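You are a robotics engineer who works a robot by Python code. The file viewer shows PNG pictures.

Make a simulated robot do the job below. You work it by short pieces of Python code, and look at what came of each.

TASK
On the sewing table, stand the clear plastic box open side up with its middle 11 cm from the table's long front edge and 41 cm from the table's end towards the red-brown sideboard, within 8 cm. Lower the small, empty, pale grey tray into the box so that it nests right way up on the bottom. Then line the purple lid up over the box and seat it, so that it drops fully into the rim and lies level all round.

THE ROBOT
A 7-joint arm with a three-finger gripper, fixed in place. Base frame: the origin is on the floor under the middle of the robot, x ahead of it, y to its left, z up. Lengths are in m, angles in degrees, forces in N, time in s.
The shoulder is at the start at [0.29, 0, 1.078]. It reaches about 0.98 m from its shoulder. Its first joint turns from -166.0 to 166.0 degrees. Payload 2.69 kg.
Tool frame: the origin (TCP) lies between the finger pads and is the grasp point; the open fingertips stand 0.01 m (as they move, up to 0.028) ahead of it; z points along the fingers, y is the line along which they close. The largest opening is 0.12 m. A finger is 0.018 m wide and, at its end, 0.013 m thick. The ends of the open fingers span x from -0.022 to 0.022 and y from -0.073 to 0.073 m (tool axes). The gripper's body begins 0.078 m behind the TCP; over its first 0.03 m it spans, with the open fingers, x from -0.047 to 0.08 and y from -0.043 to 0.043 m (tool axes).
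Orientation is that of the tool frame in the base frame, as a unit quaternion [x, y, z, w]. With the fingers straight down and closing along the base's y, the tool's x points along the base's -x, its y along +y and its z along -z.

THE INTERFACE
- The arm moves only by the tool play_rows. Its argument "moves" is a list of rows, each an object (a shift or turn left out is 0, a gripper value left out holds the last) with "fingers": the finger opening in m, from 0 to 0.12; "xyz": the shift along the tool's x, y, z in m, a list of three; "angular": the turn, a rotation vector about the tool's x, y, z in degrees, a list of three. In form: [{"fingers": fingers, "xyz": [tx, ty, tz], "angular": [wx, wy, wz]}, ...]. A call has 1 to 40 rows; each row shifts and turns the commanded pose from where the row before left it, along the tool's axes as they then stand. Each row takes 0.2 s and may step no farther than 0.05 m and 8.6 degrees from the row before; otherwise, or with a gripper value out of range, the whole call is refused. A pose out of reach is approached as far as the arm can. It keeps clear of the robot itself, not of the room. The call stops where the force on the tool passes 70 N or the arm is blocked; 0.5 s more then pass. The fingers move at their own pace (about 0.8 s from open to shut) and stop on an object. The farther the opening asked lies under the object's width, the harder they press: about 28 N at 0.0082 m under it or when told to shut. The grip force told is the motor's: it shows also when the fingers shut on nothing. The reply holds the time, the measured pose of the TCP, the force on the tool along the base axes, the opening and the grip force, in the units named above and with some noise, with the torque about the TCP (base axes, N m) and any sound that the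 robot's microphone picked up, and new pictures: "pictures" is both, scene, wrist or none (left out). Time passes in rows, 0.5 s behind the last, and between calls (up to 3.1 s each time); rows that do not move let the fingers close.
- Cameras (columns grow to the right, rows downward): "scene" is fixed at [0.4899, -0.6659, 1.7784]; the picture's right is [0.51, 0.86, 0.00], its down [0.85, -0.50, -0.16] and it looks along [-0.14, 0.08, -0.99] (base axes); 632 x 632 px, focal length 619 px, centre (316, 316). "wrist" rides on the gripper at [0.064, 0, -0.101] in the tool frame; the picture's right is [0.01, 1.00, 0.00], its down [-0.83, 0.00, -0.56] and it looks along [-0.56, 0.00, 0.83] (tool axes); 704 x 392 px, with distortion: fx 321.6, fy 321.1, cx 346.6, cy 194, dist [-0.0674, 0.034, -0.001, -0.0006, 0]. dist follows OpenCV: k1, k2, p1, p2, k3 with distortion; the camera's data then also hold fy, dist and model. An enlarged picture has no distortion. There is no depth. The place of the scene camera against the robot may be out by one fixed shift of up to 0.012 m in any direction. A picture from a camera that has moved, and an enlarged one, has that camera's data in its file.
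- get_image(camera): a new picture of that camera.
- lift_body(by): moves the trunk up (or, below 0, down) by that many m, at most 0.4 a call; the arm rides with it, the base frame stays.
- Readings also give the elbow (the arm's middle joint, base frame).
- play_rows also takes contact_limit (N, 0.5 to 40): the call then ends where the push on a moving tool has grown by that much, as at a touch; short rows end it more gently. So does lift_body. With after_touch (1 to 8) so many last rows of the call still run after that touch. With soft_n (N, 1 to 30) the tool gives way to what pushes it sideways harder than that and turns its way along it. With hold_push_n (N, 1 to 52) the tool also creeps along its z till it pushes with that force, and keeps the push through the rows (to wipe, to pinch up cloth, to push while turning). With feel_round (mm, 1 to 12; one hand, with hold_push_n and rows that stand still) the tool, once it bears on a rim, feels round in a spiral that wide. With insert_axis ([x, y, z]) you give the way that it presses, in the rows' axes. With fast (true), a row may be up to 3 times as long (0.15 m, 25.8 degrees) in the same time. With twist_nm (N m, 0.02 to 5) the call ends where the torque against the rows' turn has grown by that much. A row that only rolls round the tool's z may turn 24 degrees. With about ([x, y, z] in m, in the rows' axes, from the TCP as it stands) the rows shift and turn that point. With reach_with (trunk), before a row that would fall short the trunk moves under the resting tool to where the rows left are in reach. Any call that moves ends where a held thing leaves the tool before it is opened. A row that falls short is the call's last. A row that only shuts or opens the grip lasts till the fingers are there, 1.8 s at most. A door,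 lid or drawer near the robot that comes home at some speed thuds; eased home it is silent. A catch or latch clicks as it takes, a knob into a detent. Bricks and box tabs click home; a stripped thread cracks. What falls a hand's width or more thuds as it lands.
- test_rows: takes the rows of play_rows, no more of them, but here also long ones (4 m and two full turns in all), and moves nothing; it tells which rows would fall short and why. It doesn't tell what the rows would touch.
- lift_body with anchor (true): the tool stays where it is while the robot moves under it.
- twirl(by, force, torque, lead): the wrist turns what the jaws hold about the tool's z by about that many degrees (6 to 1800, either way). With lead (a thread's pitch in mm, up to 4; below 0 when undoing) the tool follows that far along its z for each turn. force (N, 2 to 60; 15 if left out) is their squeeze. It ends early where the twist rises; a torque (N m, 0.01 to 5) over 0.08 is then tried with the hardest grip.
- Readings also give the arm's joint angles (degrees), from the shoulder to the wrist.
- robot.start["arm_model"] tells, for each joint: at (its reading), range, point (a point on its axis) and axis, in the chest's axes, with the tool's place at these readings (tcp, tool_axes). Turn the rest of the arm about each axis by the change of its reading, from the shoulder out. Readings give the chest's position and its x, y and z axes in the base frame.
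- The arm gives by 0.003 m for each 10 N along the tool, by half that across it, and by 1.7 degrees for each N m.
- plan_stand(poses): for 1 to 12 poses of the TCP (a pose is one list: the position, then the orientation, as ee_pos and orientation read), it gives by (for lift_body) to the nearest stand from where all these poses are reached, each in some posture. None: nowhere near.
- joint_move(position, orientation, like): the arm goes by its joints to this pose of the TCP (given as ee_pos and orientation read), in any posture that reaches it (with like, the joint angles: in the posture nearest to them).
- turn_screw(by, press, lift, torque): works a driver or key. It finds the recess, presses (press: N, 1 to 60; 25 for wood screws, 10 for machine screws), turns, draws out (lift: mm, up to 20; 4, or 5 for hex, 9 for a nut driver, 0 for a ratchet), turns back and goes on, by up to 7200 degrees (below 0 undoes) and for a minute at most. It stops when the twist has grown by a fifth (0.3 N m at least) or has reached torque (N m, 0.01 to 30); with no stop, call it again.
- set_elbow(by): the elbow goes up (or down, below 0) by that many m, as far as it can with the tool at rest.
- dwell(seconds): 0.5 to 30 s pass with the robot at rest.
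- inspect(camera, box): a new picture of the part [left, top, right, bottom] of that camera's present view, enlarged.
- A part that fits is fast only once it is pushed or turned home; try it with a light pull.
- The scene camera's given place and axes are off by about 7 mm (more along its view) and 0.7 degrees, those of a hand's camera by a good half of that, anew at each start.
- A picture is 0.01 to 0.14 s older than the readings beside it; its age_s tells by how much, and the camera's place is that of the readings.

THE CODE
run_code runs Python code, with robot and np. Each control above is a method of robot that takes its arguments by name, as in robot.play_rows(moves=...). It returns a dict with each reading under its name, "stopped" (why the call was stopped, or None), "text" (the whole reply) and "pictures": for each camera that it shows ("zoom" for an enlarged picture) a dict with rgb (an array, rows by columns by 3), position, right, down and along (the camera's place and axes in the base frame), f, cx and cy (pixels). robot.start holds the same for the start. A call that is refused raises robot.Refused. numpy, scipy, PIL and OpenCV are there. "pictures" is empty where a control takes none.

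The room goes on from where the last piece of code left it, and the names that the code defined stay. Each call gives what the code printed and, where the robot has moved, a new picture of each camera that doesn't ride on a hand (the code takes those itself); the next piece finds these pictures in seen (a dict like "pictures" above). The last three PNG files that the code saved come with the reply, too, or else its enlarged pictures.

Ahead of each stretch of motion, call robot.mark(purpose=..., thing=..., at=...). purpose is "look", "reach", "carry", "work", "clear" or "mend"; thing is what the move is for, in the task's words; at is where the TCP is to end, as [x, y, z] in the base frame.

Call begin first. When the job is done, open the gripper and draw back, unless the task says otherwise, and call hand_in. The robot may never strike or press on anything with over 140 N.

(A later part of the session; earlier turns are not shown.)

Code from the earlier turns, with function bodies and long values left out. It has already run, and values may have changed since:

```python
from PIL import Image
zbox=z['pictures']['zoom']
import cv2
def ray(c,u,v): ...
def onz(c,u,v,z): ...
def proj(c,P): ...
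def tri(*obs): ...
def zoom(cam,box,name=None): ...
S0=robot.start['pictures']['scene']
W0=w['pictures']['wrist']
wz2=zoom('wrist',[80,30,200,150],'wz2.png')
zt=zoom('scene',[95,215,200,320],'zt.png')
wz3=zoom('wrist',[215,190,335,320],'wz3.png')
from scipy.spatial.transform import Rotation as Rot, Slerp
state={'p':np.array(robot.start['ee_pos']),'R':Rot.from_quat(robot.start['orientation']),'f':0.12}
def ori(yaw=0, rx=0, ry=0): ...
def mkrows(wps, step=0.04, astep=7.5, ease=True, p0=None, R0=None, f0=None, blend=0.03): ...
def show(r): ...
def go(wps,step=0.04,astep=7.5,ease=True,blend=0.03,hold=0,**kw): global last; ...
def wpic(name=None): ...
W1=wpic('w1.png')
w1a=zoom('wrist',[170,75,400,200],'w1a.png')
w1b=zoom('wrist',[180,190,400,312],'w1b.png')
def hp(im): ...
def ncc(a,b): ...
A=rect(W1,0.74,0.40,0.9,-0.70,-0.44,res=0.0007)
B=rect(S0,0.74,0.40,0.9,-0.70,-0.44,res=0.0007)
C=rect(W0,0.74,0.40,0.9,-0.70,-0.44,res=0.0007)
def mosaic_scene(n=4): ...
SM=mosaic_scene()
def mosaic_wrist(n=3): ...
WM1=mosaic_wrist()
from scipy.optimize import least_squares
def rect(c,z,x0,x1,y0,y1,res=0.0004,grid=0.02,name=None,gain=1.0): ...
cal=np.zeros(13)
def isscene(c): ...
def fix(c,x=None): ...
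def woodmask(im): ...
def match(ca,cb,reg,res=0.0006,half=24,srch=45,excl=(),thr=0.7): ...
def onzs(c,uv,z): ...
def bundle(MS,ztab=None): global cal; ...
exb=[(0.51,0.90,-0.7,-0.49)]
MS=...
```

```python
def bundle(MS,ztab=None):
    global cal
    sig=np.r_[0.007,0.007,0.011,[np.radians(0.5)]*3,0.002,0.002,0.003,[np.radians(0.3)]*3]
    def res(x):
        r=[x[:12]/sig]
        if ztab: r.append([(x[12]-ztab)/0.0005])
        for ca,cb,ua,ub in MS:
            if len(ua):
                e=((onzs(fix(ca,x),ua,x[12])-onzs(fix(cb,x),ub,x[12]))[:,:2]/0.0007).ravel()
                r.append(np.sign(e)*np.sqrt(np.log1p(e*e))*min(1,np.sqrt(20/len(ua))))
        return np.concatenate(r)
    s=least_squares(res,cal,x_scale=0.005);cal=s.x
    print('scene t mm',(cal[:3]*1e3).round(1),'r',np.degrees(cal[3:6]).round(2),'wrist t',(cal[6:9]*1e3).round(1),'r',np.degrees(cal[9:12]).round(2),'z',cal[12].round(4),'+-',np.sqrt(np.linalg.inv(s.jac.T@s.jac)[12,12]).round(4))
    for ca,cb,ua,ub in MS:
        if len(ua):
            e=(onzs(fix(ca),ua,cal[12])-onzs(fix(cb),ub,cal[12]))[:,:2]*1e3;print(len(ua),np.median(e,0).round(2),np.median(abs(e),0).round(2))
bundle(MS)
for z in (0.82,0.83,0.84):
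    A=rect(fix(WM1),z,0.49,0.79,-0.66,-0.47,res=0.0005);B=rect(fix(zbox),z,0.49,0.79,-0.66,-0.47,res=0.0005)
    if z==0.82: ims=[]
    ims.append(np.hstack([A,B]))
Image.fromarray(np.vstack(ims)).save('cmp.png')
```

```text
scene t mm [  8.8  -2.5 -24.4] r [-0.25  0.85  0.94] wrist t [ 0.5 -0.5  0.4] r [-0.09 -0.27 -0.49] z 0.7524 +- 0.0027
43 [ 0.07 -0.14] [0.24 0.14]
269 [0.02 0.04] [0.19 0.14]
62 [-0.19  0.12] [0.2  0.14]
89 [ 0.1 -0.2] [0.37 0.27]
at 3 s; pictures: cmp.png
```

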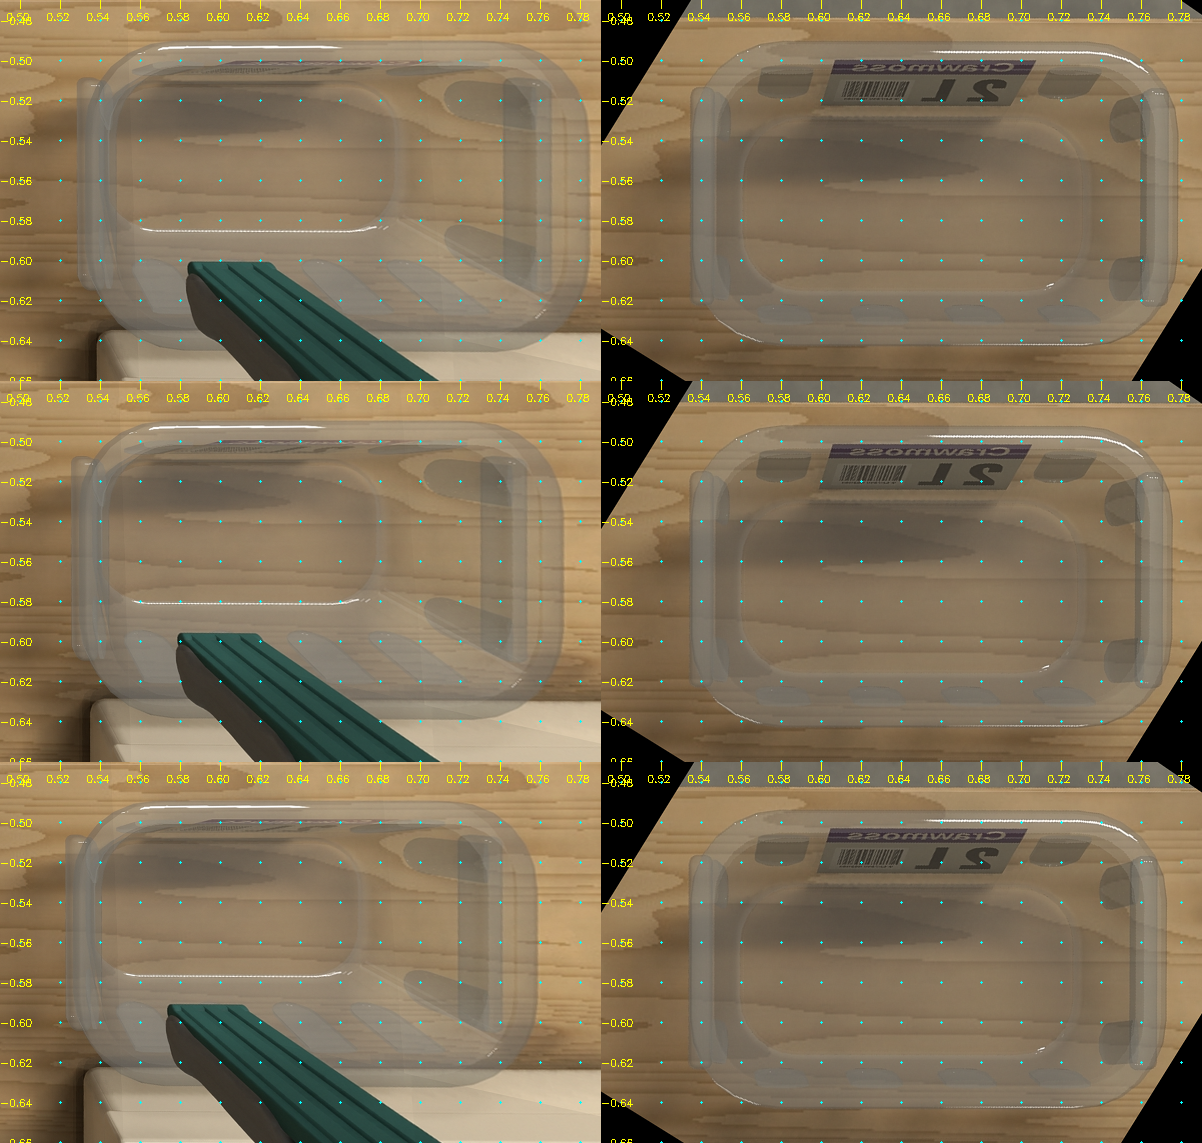

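```python
Rb=ori(0,-11); gb=np.array([0.657,-0.4965,0.820]); zb=Rb.apply([0,0,1])
go([(gb-0.10*zb+[-0.02,0,0],ori(0,-10),0.06),(gb-0.055*zb,Rb,0.05)])
WM2=mosaic_wrist(); Image.fromarray(WM2['rgb']).save('wm2.png')
```

```text
{'stopped': None, 'clock': 4.9, 'ee_pos': [0.6559, -0.4851, 0.8737], 'orientation': [0.0, 0.996, -0.093, -0.001], 'ft_force': [0.1, 0.5, 0.0], 'moment': [0.0, 0.0, -0.02], 'finger_gap': 0.0506, 'gripper_force': 0.0, 'joint angles': [39.8, 45.7, -15.6, 91.3, 6.9, 36.1, -55.4]}
["joints allow a turn about the tool's z of: [270.0, -160.0]"]
err mm [-1.1  0.9 -0.3] deg [ 0.33  0.11 -0.01] rows 6
at 5 s; pictures: scene, wm2.png
```

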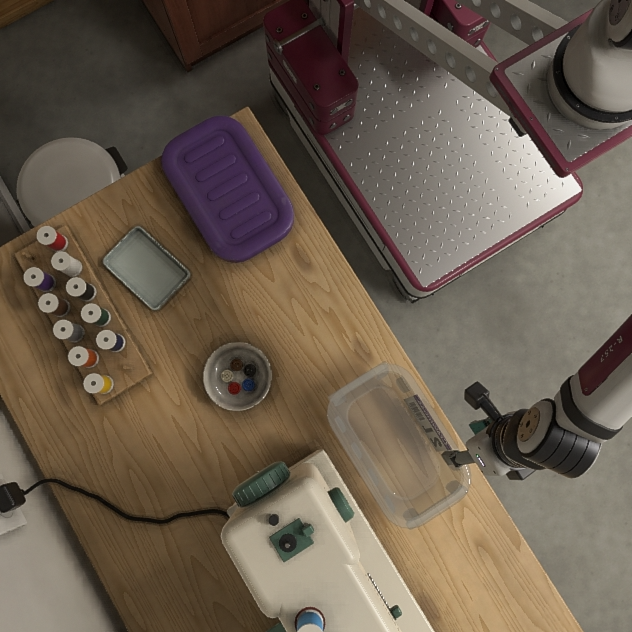

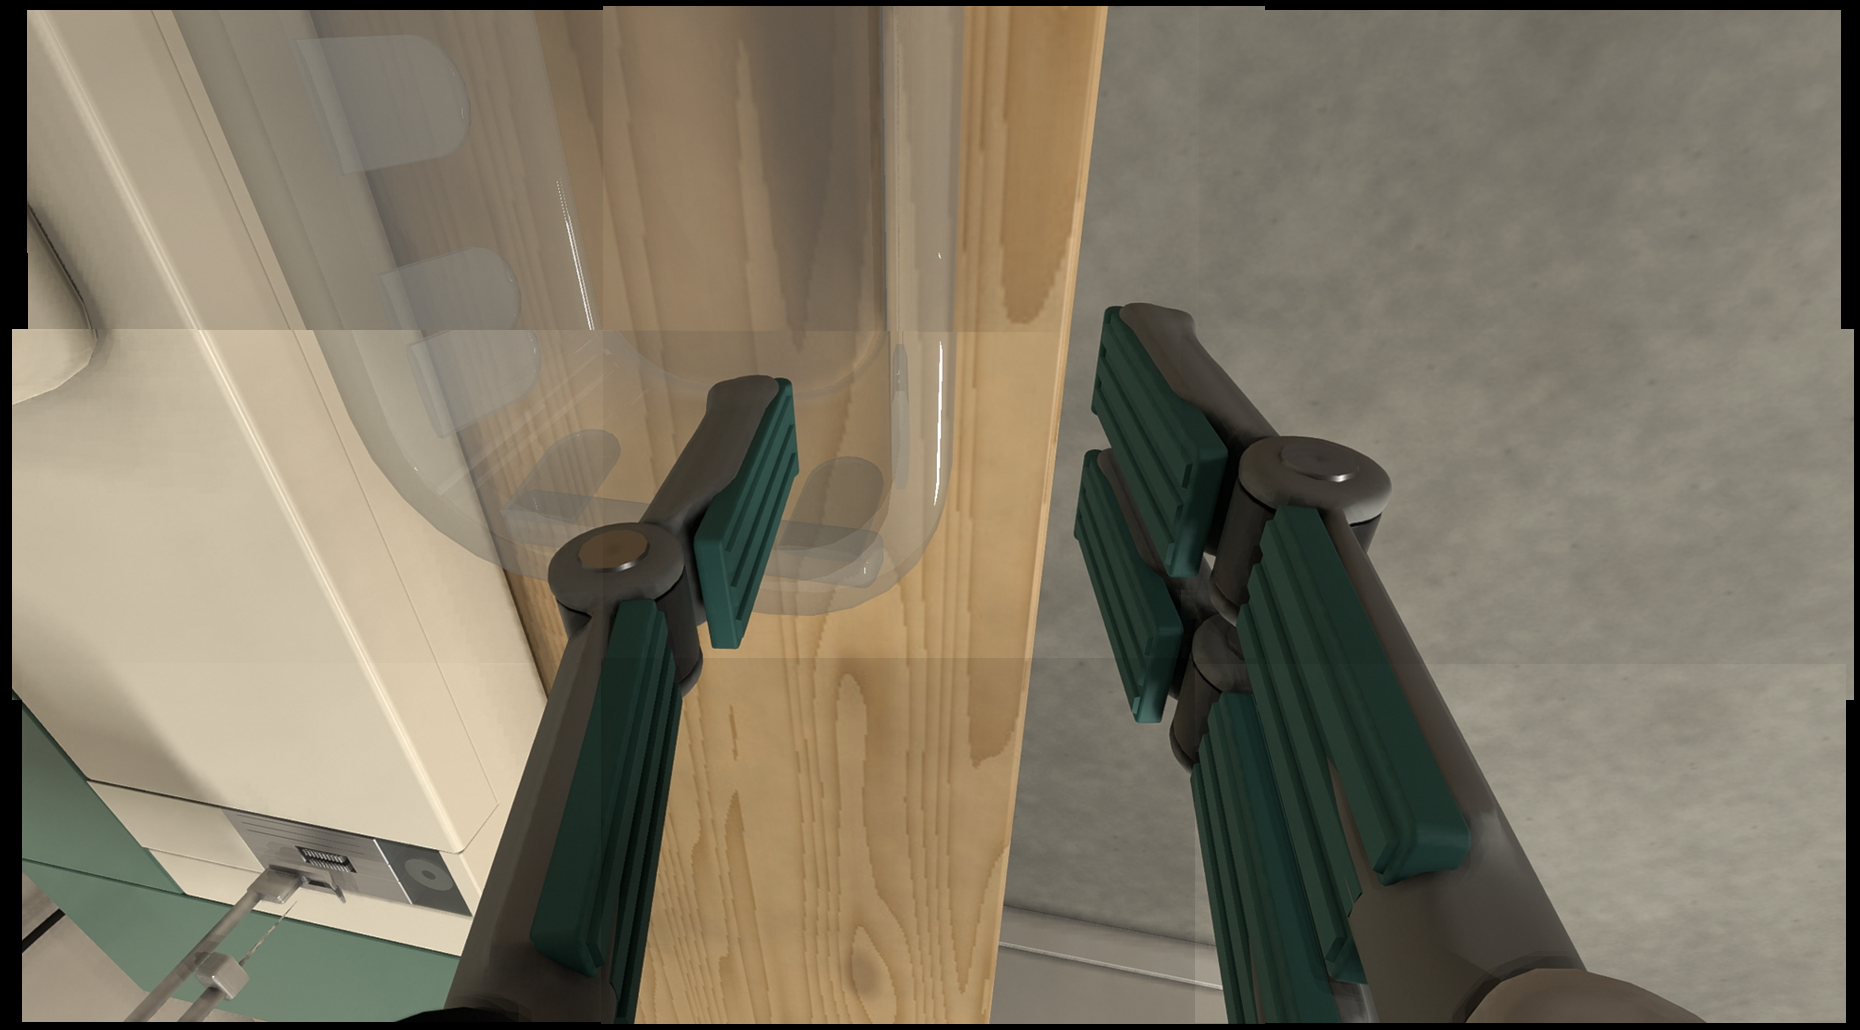

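```python
print(last['text'])
SM2=mosaic_scene()
A=rect(fix(SM),0.825,0.42,0.80,-0.68,-0.46,res=0.0005);B=rect(fix(SM2),0.825,0.42,0.80,-0.68,-0.46,res=0.0005);C=rect(fix(WM2),0.825,0.42,0.80,-0.68,-0.46,res=0.0005)
Image.fromarray(np.vstack([A,B,C])).save('cmp.png')
A=rect(fix(SM),0.76,-0.1,0.5,-1.0,-0.44,res=0.001,grid=0.05);B=rect(fix(SM2),0.76,-0.1,0.5,-1.0,-0.44,res=0.001,grid=0.05)
Image.fromarray(np.hstack([A,B])).save('cmp2.png')
```

```text
clock: 4.9
ee_pos: [0.6559, -0.4851, 0.8737]
orientation: [0.0, 0.996, -0.093, -0.001]
ft_force: [0.1, 0.5, 0.0]
moment: [0.0, 0.0, -0.02]
finger_gap: 0.0506
gripper_force: 0.0
joint angles: [39.8, 45.7, -15.6, 91.3, 6.9, 36.1, -55.4]
elbow: [0.5187, -0.204, 1.3252]
joints allow a turn about the tool's z of: [270.0, -160.0]
trunk travel left (down, up): [-0.375, 0.211]
chest position: [0.2906, -0.0008, 1.0762]
chest axes: [[1.0, 0.0001, -0.0009], [-0.0001, 1.0, 0.0007], [0.0009, -0.0007, 1.0]]
2477.4 632.0 632.0 1264.0 1264.0
at 5 s; pictures: cmp.png, cmp2.png
```

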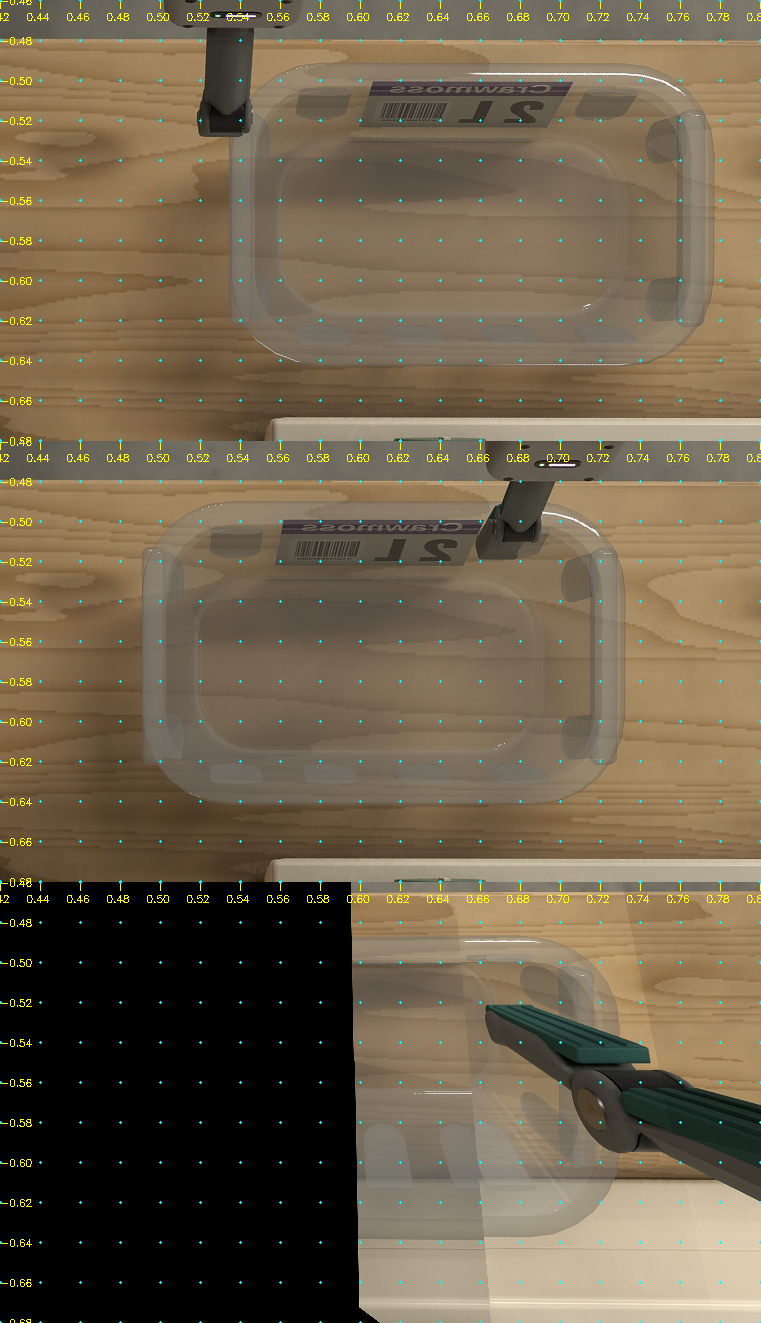

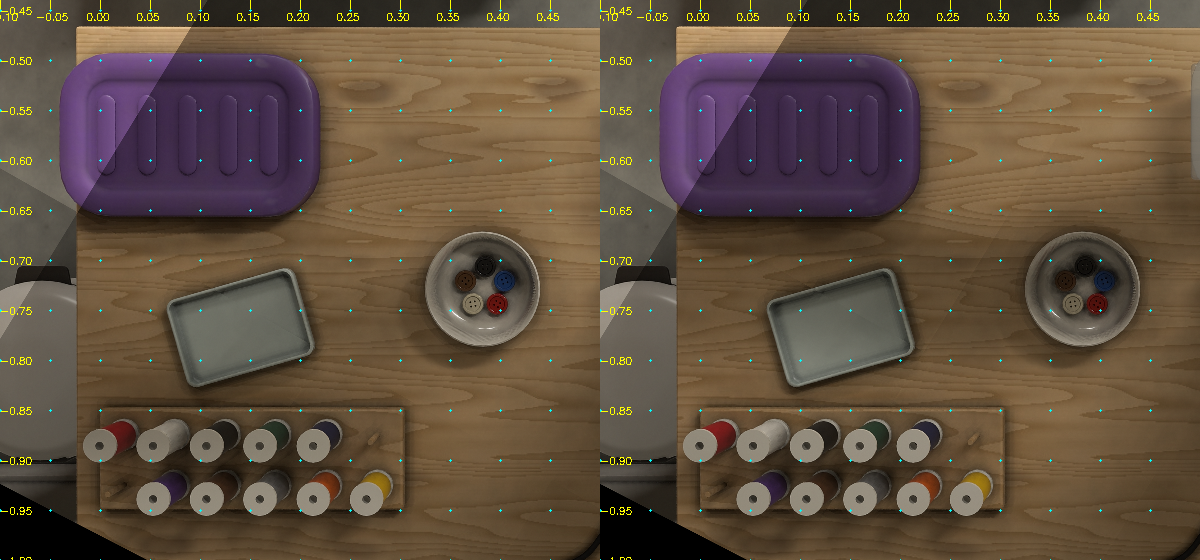

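```python
gb=np.array([0.6135,-0.4955,0.819])
robot.mark(purpose='reach',thing='clear plastic box',at=gb.tolist())
go([(gb-0.028*zb+[0.006,0,0],Rb,0.045),(gb,Rb,0.04)],step=0.022)
r=robot.play_rows(moves=[{'fingers':0.0}]);state['f']=0.0;show(r)
W3=wpic('w3.png')
zz=zoom('scene',[315,360,485,530],'zz.png')
```

```text
{'stopped': None, 'clock': 6.8, 'ee_pos': [0.6128, -0.4961, 0.8187], 'orientation': [-0.001, 0.996, -0.094, 0.002], 'ft_force': [-0.5, 0.1, 0.1], 'moment': [0.02, 0.02, 0.02], 'finger_gap': 0.0398, 'gripper_force': 0.1, 'joint angles': [45.5, 48.8, -13.0, 96.0, 7.6, 27.1, -59.9]}
["joints allow a turn about the tool's z of: [280.0, -160.0]"]
err mm [-0.7 -0.6 -0.3] deg [ 0.22 -0.22  0.14] rows 5
{'stopped': None, 'clock': 7.4, 'ee_pos': [0.6129, -0.4966, 0.8191], 'orientation': [-0.001, 0.995, -0.098, 0.002], 'ft_force': [0.1, -0.7, 1.2], 'moment': [-0.3, -0.03, 0.03], 'finger_gap': 0.0157, 'gripper_force': 27.8, 'joint angles': [45.3, 48.8, -13.2, 96.1, 7.5, 26.8, -59.8]}
['mean force: [0.32, -0.35, 0.76]', "joints allow a turn about the tool's z of: [280.0, -160.0]"]
at 7 s; pictures: scene, w3.png, zz.png
```

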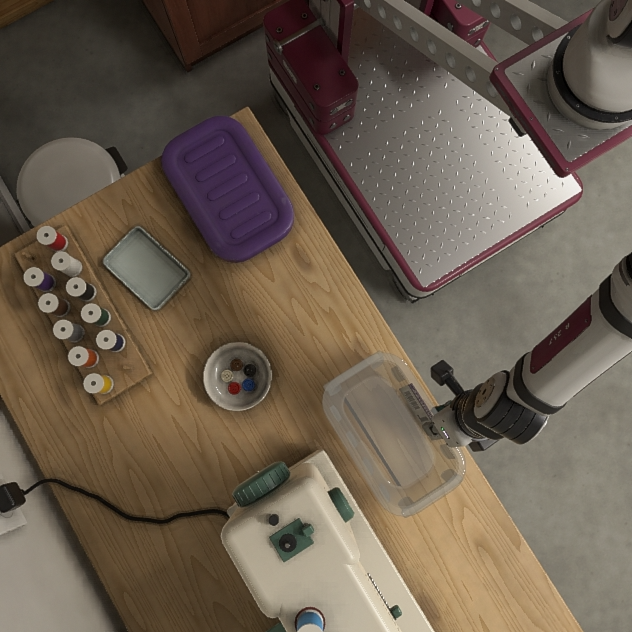

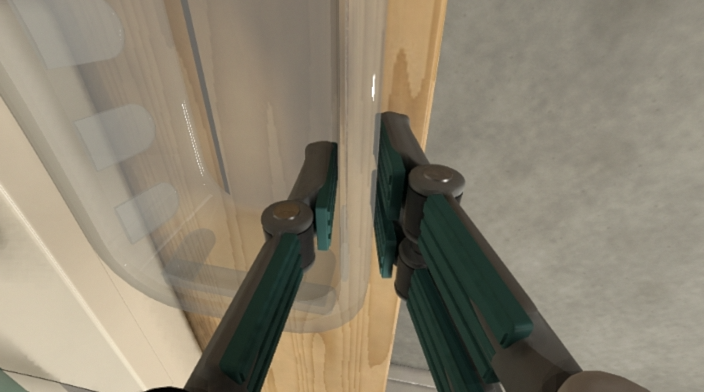

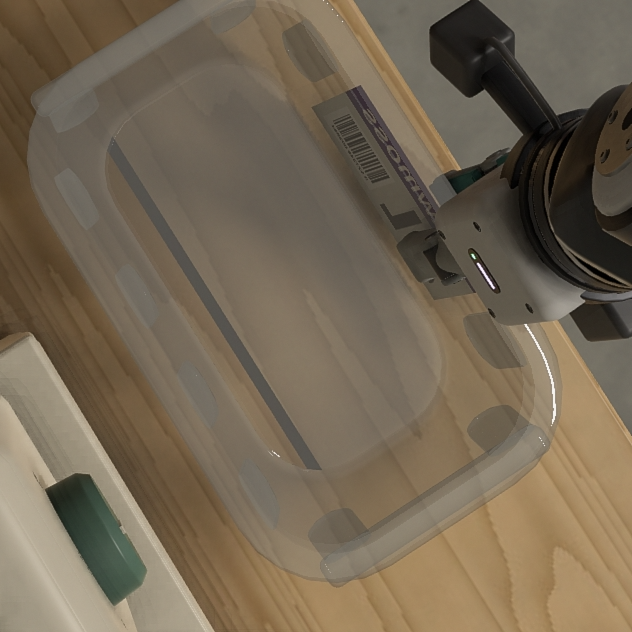

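```python
SM3=mosaic_scene(); WM3=mosaic_wrist()
B=rect(fix(SM3),0.823,0.42,0.80,-0.68,-0.46,res=0.0005);C=rect(fix(WM3),0.823,0.42,0.80,-0.68,-0.46,res=0.0005)
Image.fromarray(np.vstack([B,C])).save('cmp.png'); Image.fromarray(WM3['rgb']).save('wm3.png')
```

```text
2477.4 632.0 632.0 1264.0 1264.0
at 7 s; pictures: cmp.png, wm3.png
```

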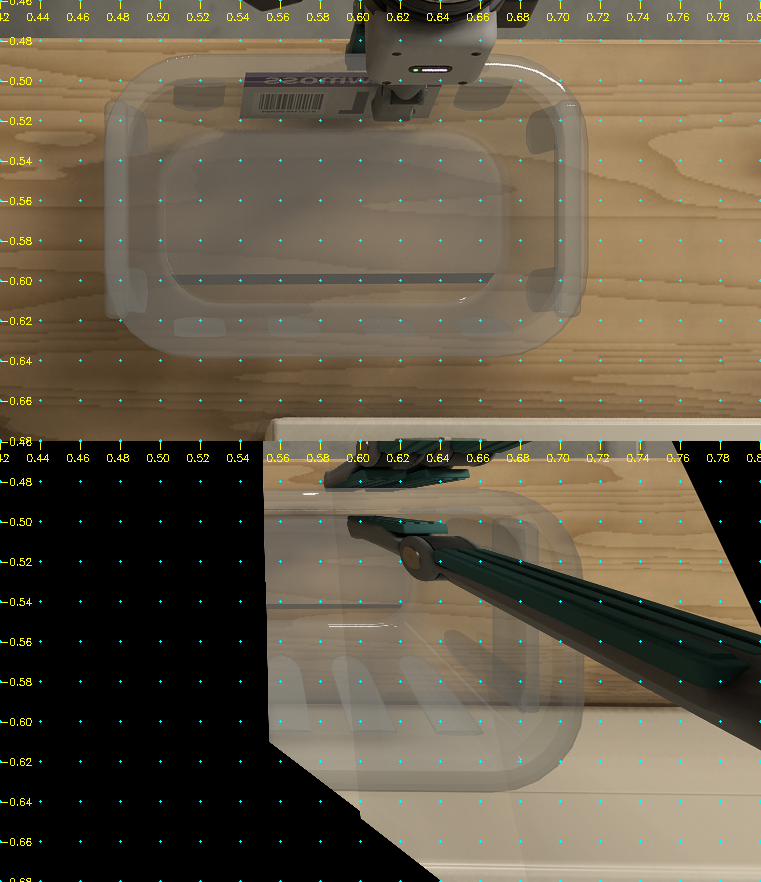

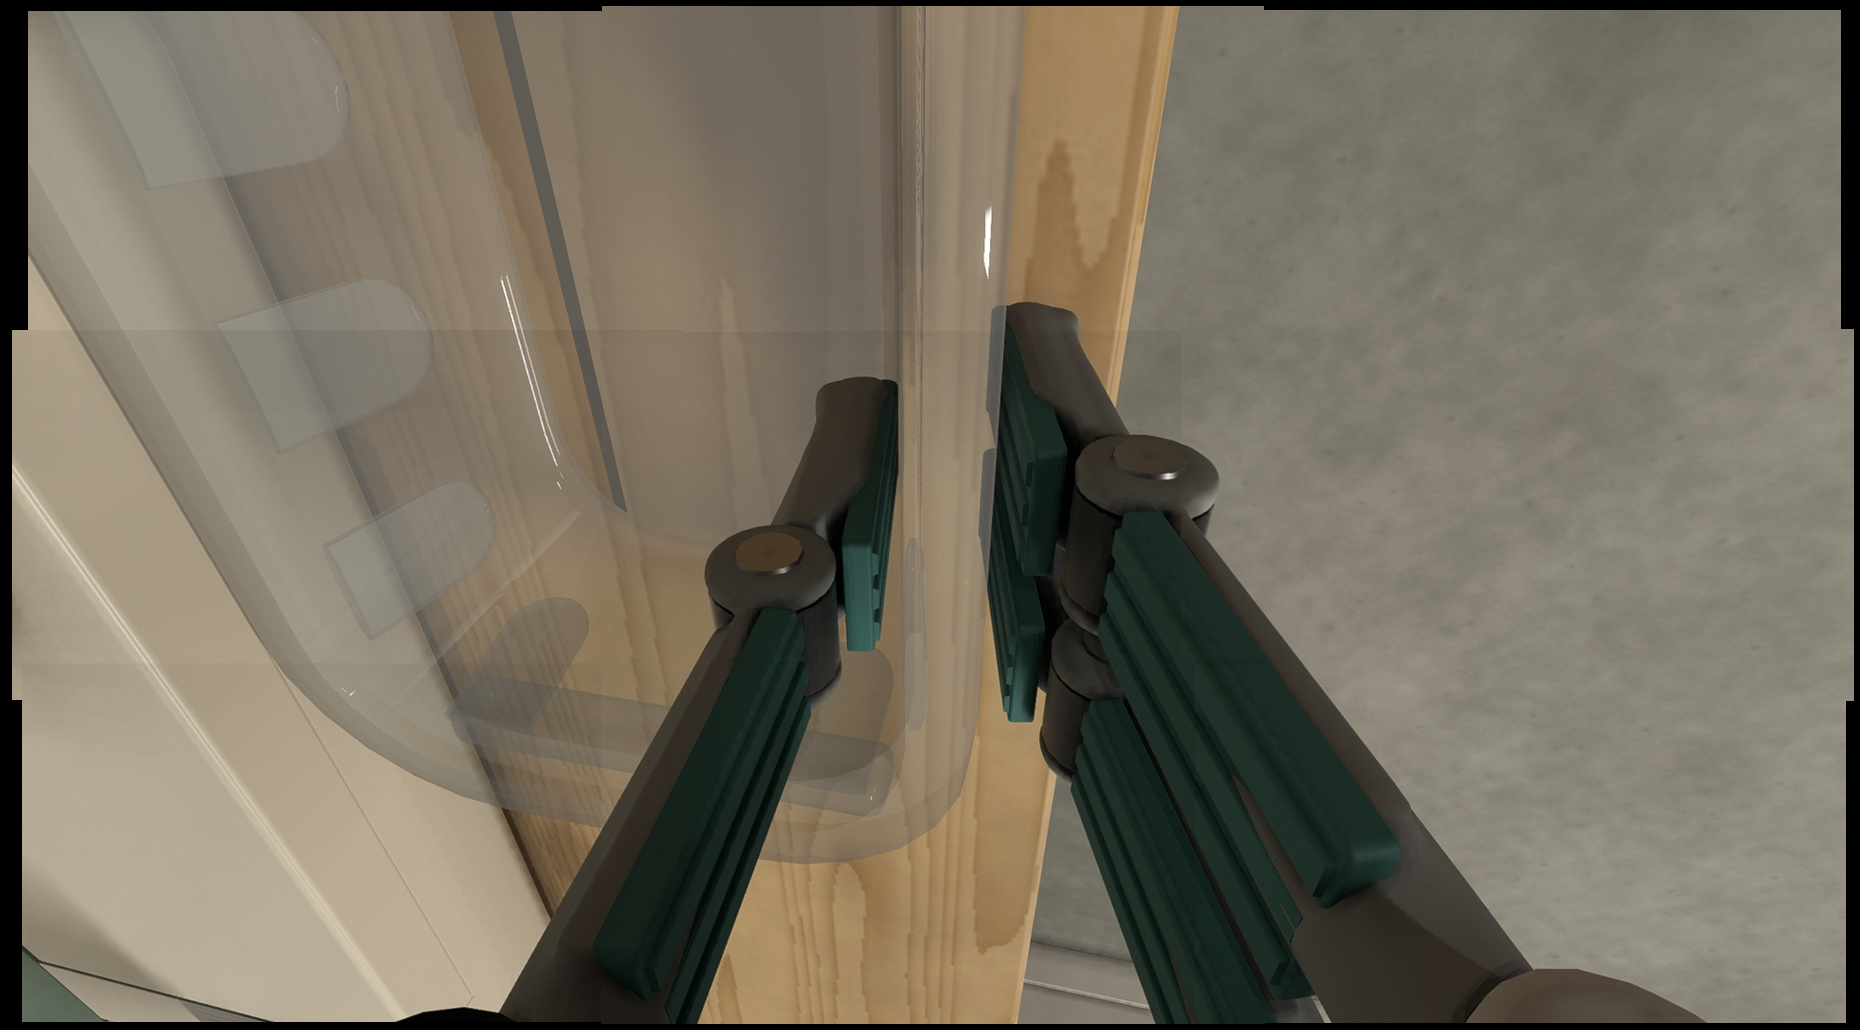

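```python
pb=np.array([0.402,-0.5095,0.819])
robot.mark(purpose='carry',thing='clear plastic box',at=pb.tolist())
go([(gb+[-0.003,0,0.045],ori(0,-13),None),(pb+[0.012,0,0.045],ori(0,-14),None),(pb+[0,0,0.028],ori(0,-14),None)],step=0.028)
WM4=mosaic_wrist(); Image.fromarray(WM4['rgb']).save('wm4.png')
SM4=mosaic_scene()
B=rect(fix(SM4),0.85,0.22,0.60,-0.70,-0.46,res=0.0005);C=rect(fix(WM4),0.85,0.22,0.60,-0.70,-0.46,res=0.0005)
Image.fromarray(np.vstack([B,C])).save('cmp.png')
```

```text
{'stopped': None, 'clock': 10.0, 'ee_pos': [0.4009, -0.5079, 0.8484], 'orientation': [0.0, 0.993, -0.119, 0.0], 'ft_force': [0.5, 0.5, -2.2], 'moment': [0.13, -0.02, -0.02], 'finger_gap': 0.0144, 'gripper_force': 27.7, 'joint angles': [71.0, 37.4, -6.8, 114.7, 3.5, 14.9, -79.2]}
["joints allow a turn about the tool's z of: [310.0, -150.0]"]
err mm [-1.1  1.6  1.4] deg [0.33 0.   0.  ] rows 11
2477.4 632.0 632.0 1264.0 1264.0
at 10 s; pictures: scene, wm4.png, cmp.png
```

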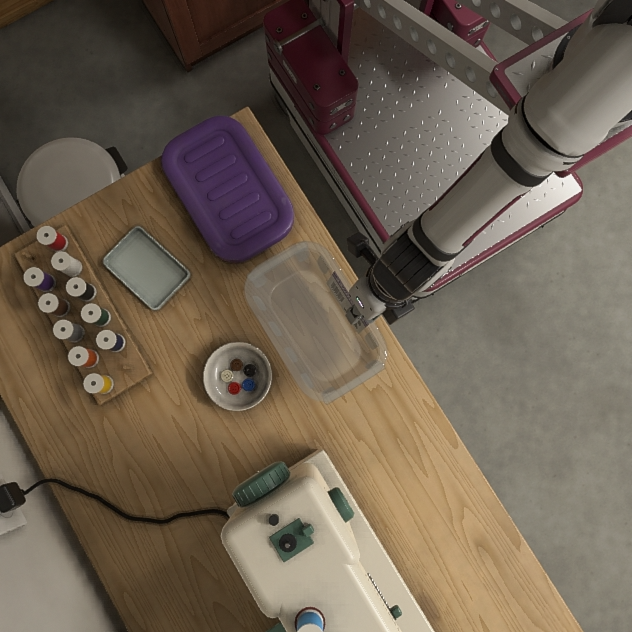

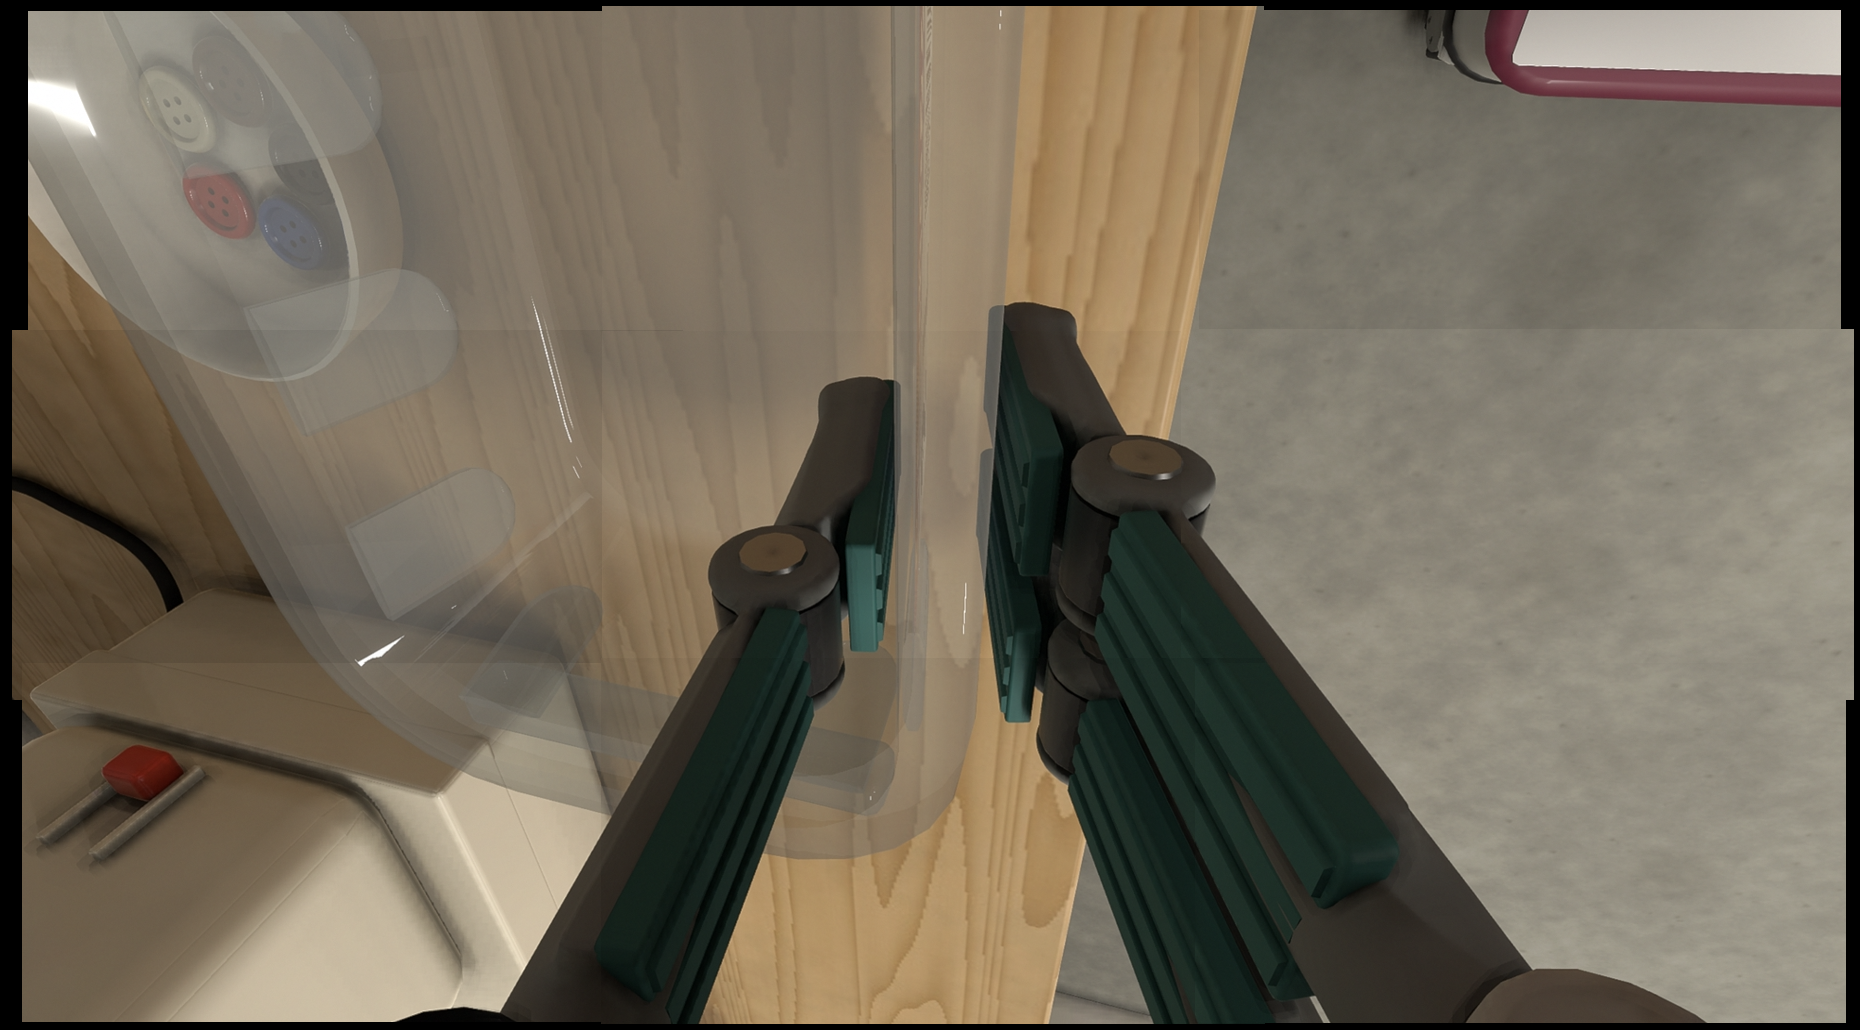

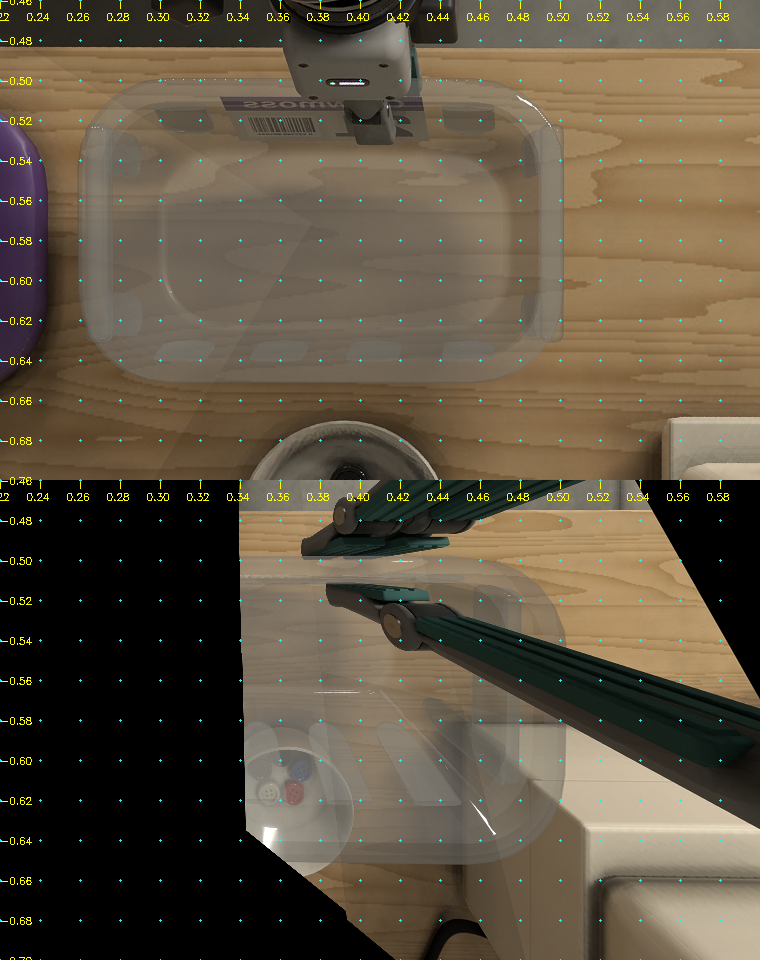

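```python
go([(pb+[0.0005,-0.001,-0.003],None,None)],step=0.008,contact_limit=3)
zz=zoom('scene',[235,235,405,405],'zz.png')
```

```text
{'stopped': "stopped in row 6: the force on the tool changed by as much as was asked; the commanded pose now lies on the row's line, as far along as the tool got", 'clock': 12.1, 'ee_pos': [0.401, -0.5098, 0.82], 'orientation': [0.0, 0.993, -0.12, 0.001], 'ft_force': [0.3, 0.5, -1.8], 'moment': [0.15, -0.03, -0.01], 'finger_gap': 0.0144, 'gripper_force': 28.0, 'joint angles': [71.4, 40.9, -6.1, 114.5, 3.5, 11.3, -78.9]}
["joints allow a turn about the tool's z of: [310.0, -160.0]", "stopped in row 6: the force on the tool changed by as much as was asked; the commanded pose now lies on the row's line, as far along as the tool got"]
err mm [-1.5  0.7  4. ] deg [ 0.22 -0.11  0.01] rows 6
at 12 s; pictures: scene, zz.png
```

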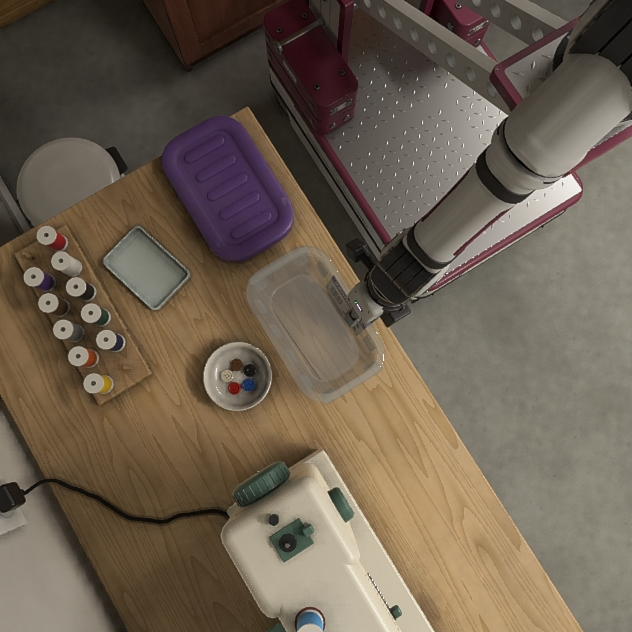

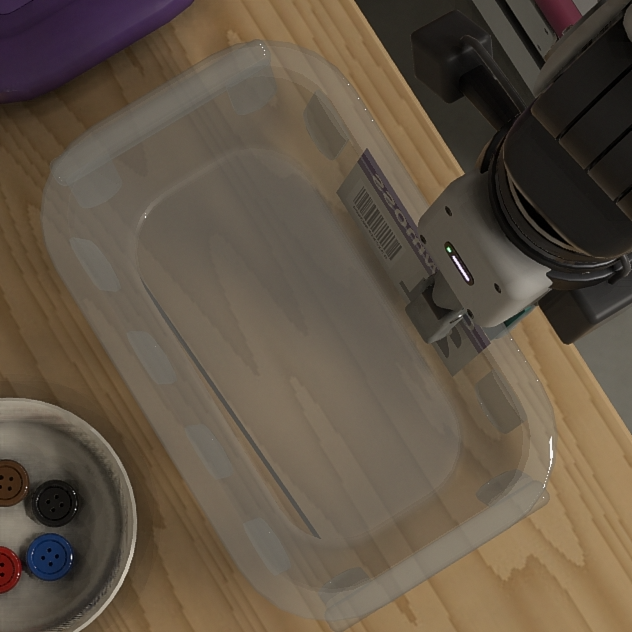

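```python
rect(fix(zt),0.77,0.04,0.24,-0.85,-0.68,res=0.00025,grid=0.01,name='r1.png',gain=1.2)
robot.mark(purpose='clear',thing='clear plastic box',at=[0.401,-0.495,0.88])
r=robot.play_rows(moves=[{'fingers':0.042}]);state['f']=0.042;show(r)
p=state['p'].copy();zb=state['R'].apply([0,0,1])
rows,(p1,R1,f1)=mkrows([(p-0.065*zb,None,None),((0.33,-0.51,0.93),ori(-30,-5),0.045),((0.22,-0.56,0.93),ori(-68,0),0.045)],step=0.035)
print(len(rows),robot.test_rows(moves=rows)['text'])
go([(p-0.06*zb,None,None)],step=0.03,ease=False)
robot.mark(purpose='reach',thing='pale grey tray',at=[0.08,-0.783,0.785])
go([((0.34,-0.51,0.925),ori(-25,-7),0.045),((0.22,-0.56,0.93),ori(-68,0),0.045)],step=0.035)
WM5=mosaic_wrist(); Image.fromarray(WM5['rgb']).save('wm5.png')
```

```text
{'stopped': None, 'clock': 12.7, 'ee_pos': [0.4008, -0.51, 0.8201], 'orientation': [-0.001, 0.993, -0.119, 0.0], 'ft_force': [-0.5, 0.0, -0.2], 'moment': [0.04, -0.01, 0.01], 'finger_gap': 0.042, 'gripper_force': 0.0, 'joint angles': [71.4, 40.9, -6.1, 114.4, 3.5, 11.4, -79.0]}
['mean force: [-0.38, 0.27, -0.34]', "joints allow a turn about the tool's z of: [310.0, -160.0]"]
13 every row is in reach
{'stopped': None, 'clock': 13.6, 'ee_pos': [0.4032, -0.4956, 0.8781], 'orientation': [0.0, 0.993, -0.12, 0.0], 'ft_force': [0.4, 0.4, 0.3], 'moment': [-0.02, 0.0, 0.0], 'finger_gap': 0.042, 'gripper_force': 0.0, 'joint angles': [69.5, 32.5, -7.6, 117.3, 2.5, 17.0, -77.8]}
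["joints allow a turn about the tool's z of: [310.0, -150.0]"]
err mm [ 2.3 -0.1 -0.2] deg [ 0.    0.11 -0.01] rows 2
{'stopped': None, 'clock': 16.3, 'ee_pos': [0.2204, -0.5598, 0.9303], 'orientation': [0.559, 0.829, -0.001, -0.001], 'ft_force': [-0.5, 0.6, -0.3], 'moment': [0.01, -0.02, 0.01], 'finger_gap': 0.0444, 'gripper_force': 0.1, 'joint angles': [81.6, 40.2, -22.9, 92.0, 18.6, 51.5, -43.4]}
["joints allow a turn about the tool's z of: [250.0, -190.0]"]
err mm [0.4 0.2 0.3] deg [-0.03  0.16  0.02] rows 11
at 16 s; pictures: scene, r1.png, wm5.png
```

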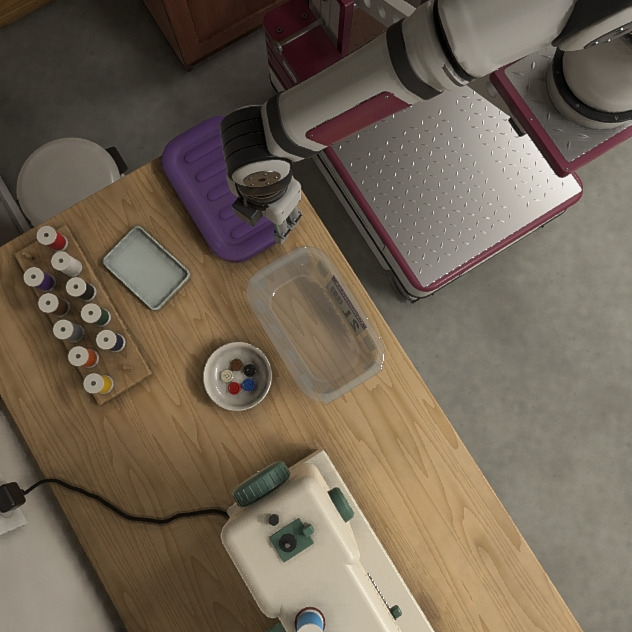

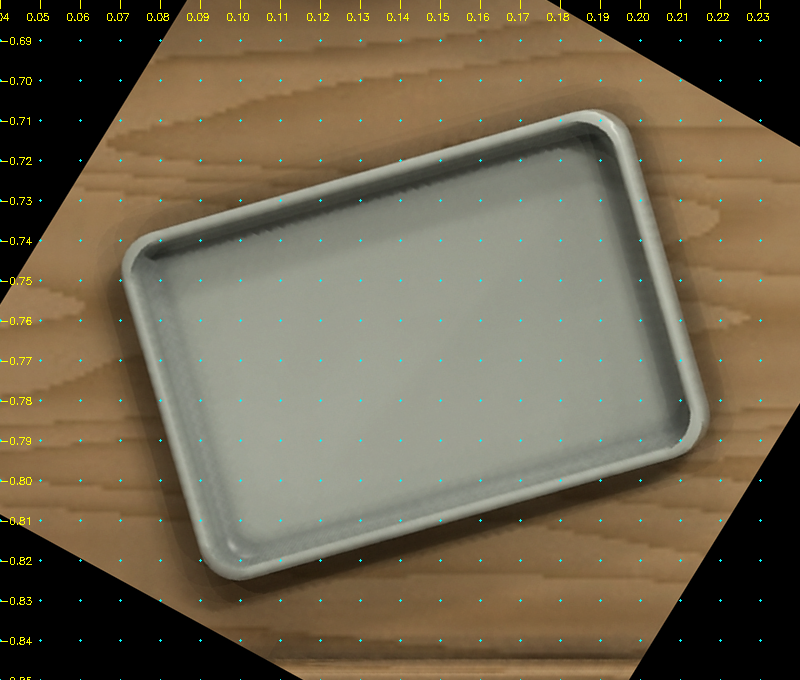

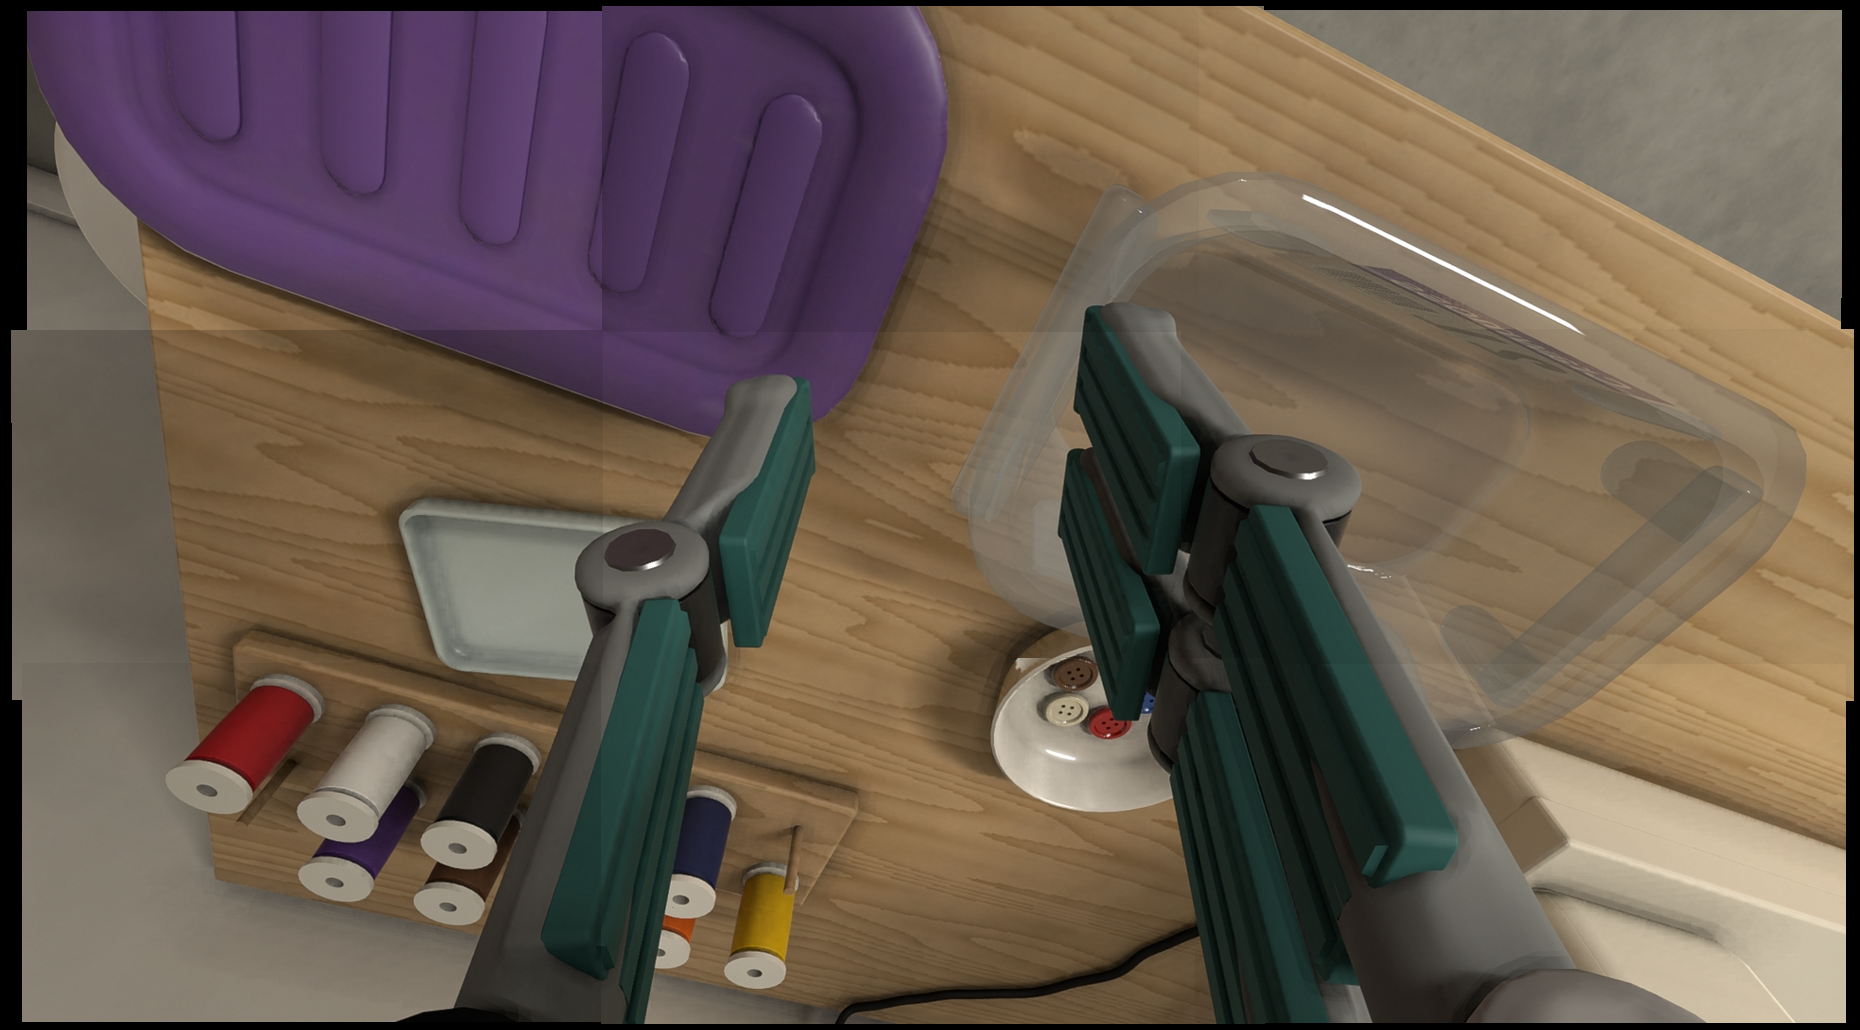

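```python
SM5=mosaic_scene()
ex5=[(0.25,0.62,-0.72,-0.49),(-0.05,0.32,-1.1,-0.84)]
m5=match(WM5,SM,(-0.03,0.62,-1.05,-0.44),excl=ex5,srch=12)
m2=match(WM2,SM,(0.6,1.1,-0.7,-0.44),excl=[(0.45,0.80,-0.7,-0.485)],srch=12)
m4=match(WM4,SM,(0.3,0.8,-0.9,-0.44),excl=[(0.2,0.62,-0.85,-0.495),(0.52,0.8,-0.9,-0.49)],srch=12)
MS=MS[:4]+[m5,m2,m4]; bundle(MS)
ims=[]
for z in (0.76,0.77,0.78):
    ims.append(np.hstack([rect(fix(WM5),z,-0.05,0.25,-0.68,-0.48,res=0.0004,gain=1.3),rect(fix(SM),z,-0.05,0.25,-0.68,-0.48,res=0.0004,gain=1.5)]))
Image.fromarray(np.vstack(ims)).save('cmp.png')
l5a=zoom('wrist',[230,0,390,90],'l5a.png'); l5b=zoom('wrist',[130,180,250,270],'l5b.png')
```

```text
2477.4 632.0 632.0 1264.0 1264.0
scene t mm [  9.1  -7.5 -21.9] r [-0.64  0.73  0.79] wrist t [-1.4 -1.1  3.4] r [-0.09 -0.34 -0.54] z 0.7499 +- 0.0015
43 [ 0.33 -0.43] [0.33 0.43]
269 [0.2  0.11] [0.25 0.24]
62 [-0.16  0.12] [0.18 0.2 ]
89 [-0.02 -0.09] [0.38 0.26]
76 [-0.51  0.24] [0.73 0.27]
8 [-0.52 -0.15] [0.52 0.23]
at 16 s; pictures: cmp.png, l5a.png, l5b.png
```

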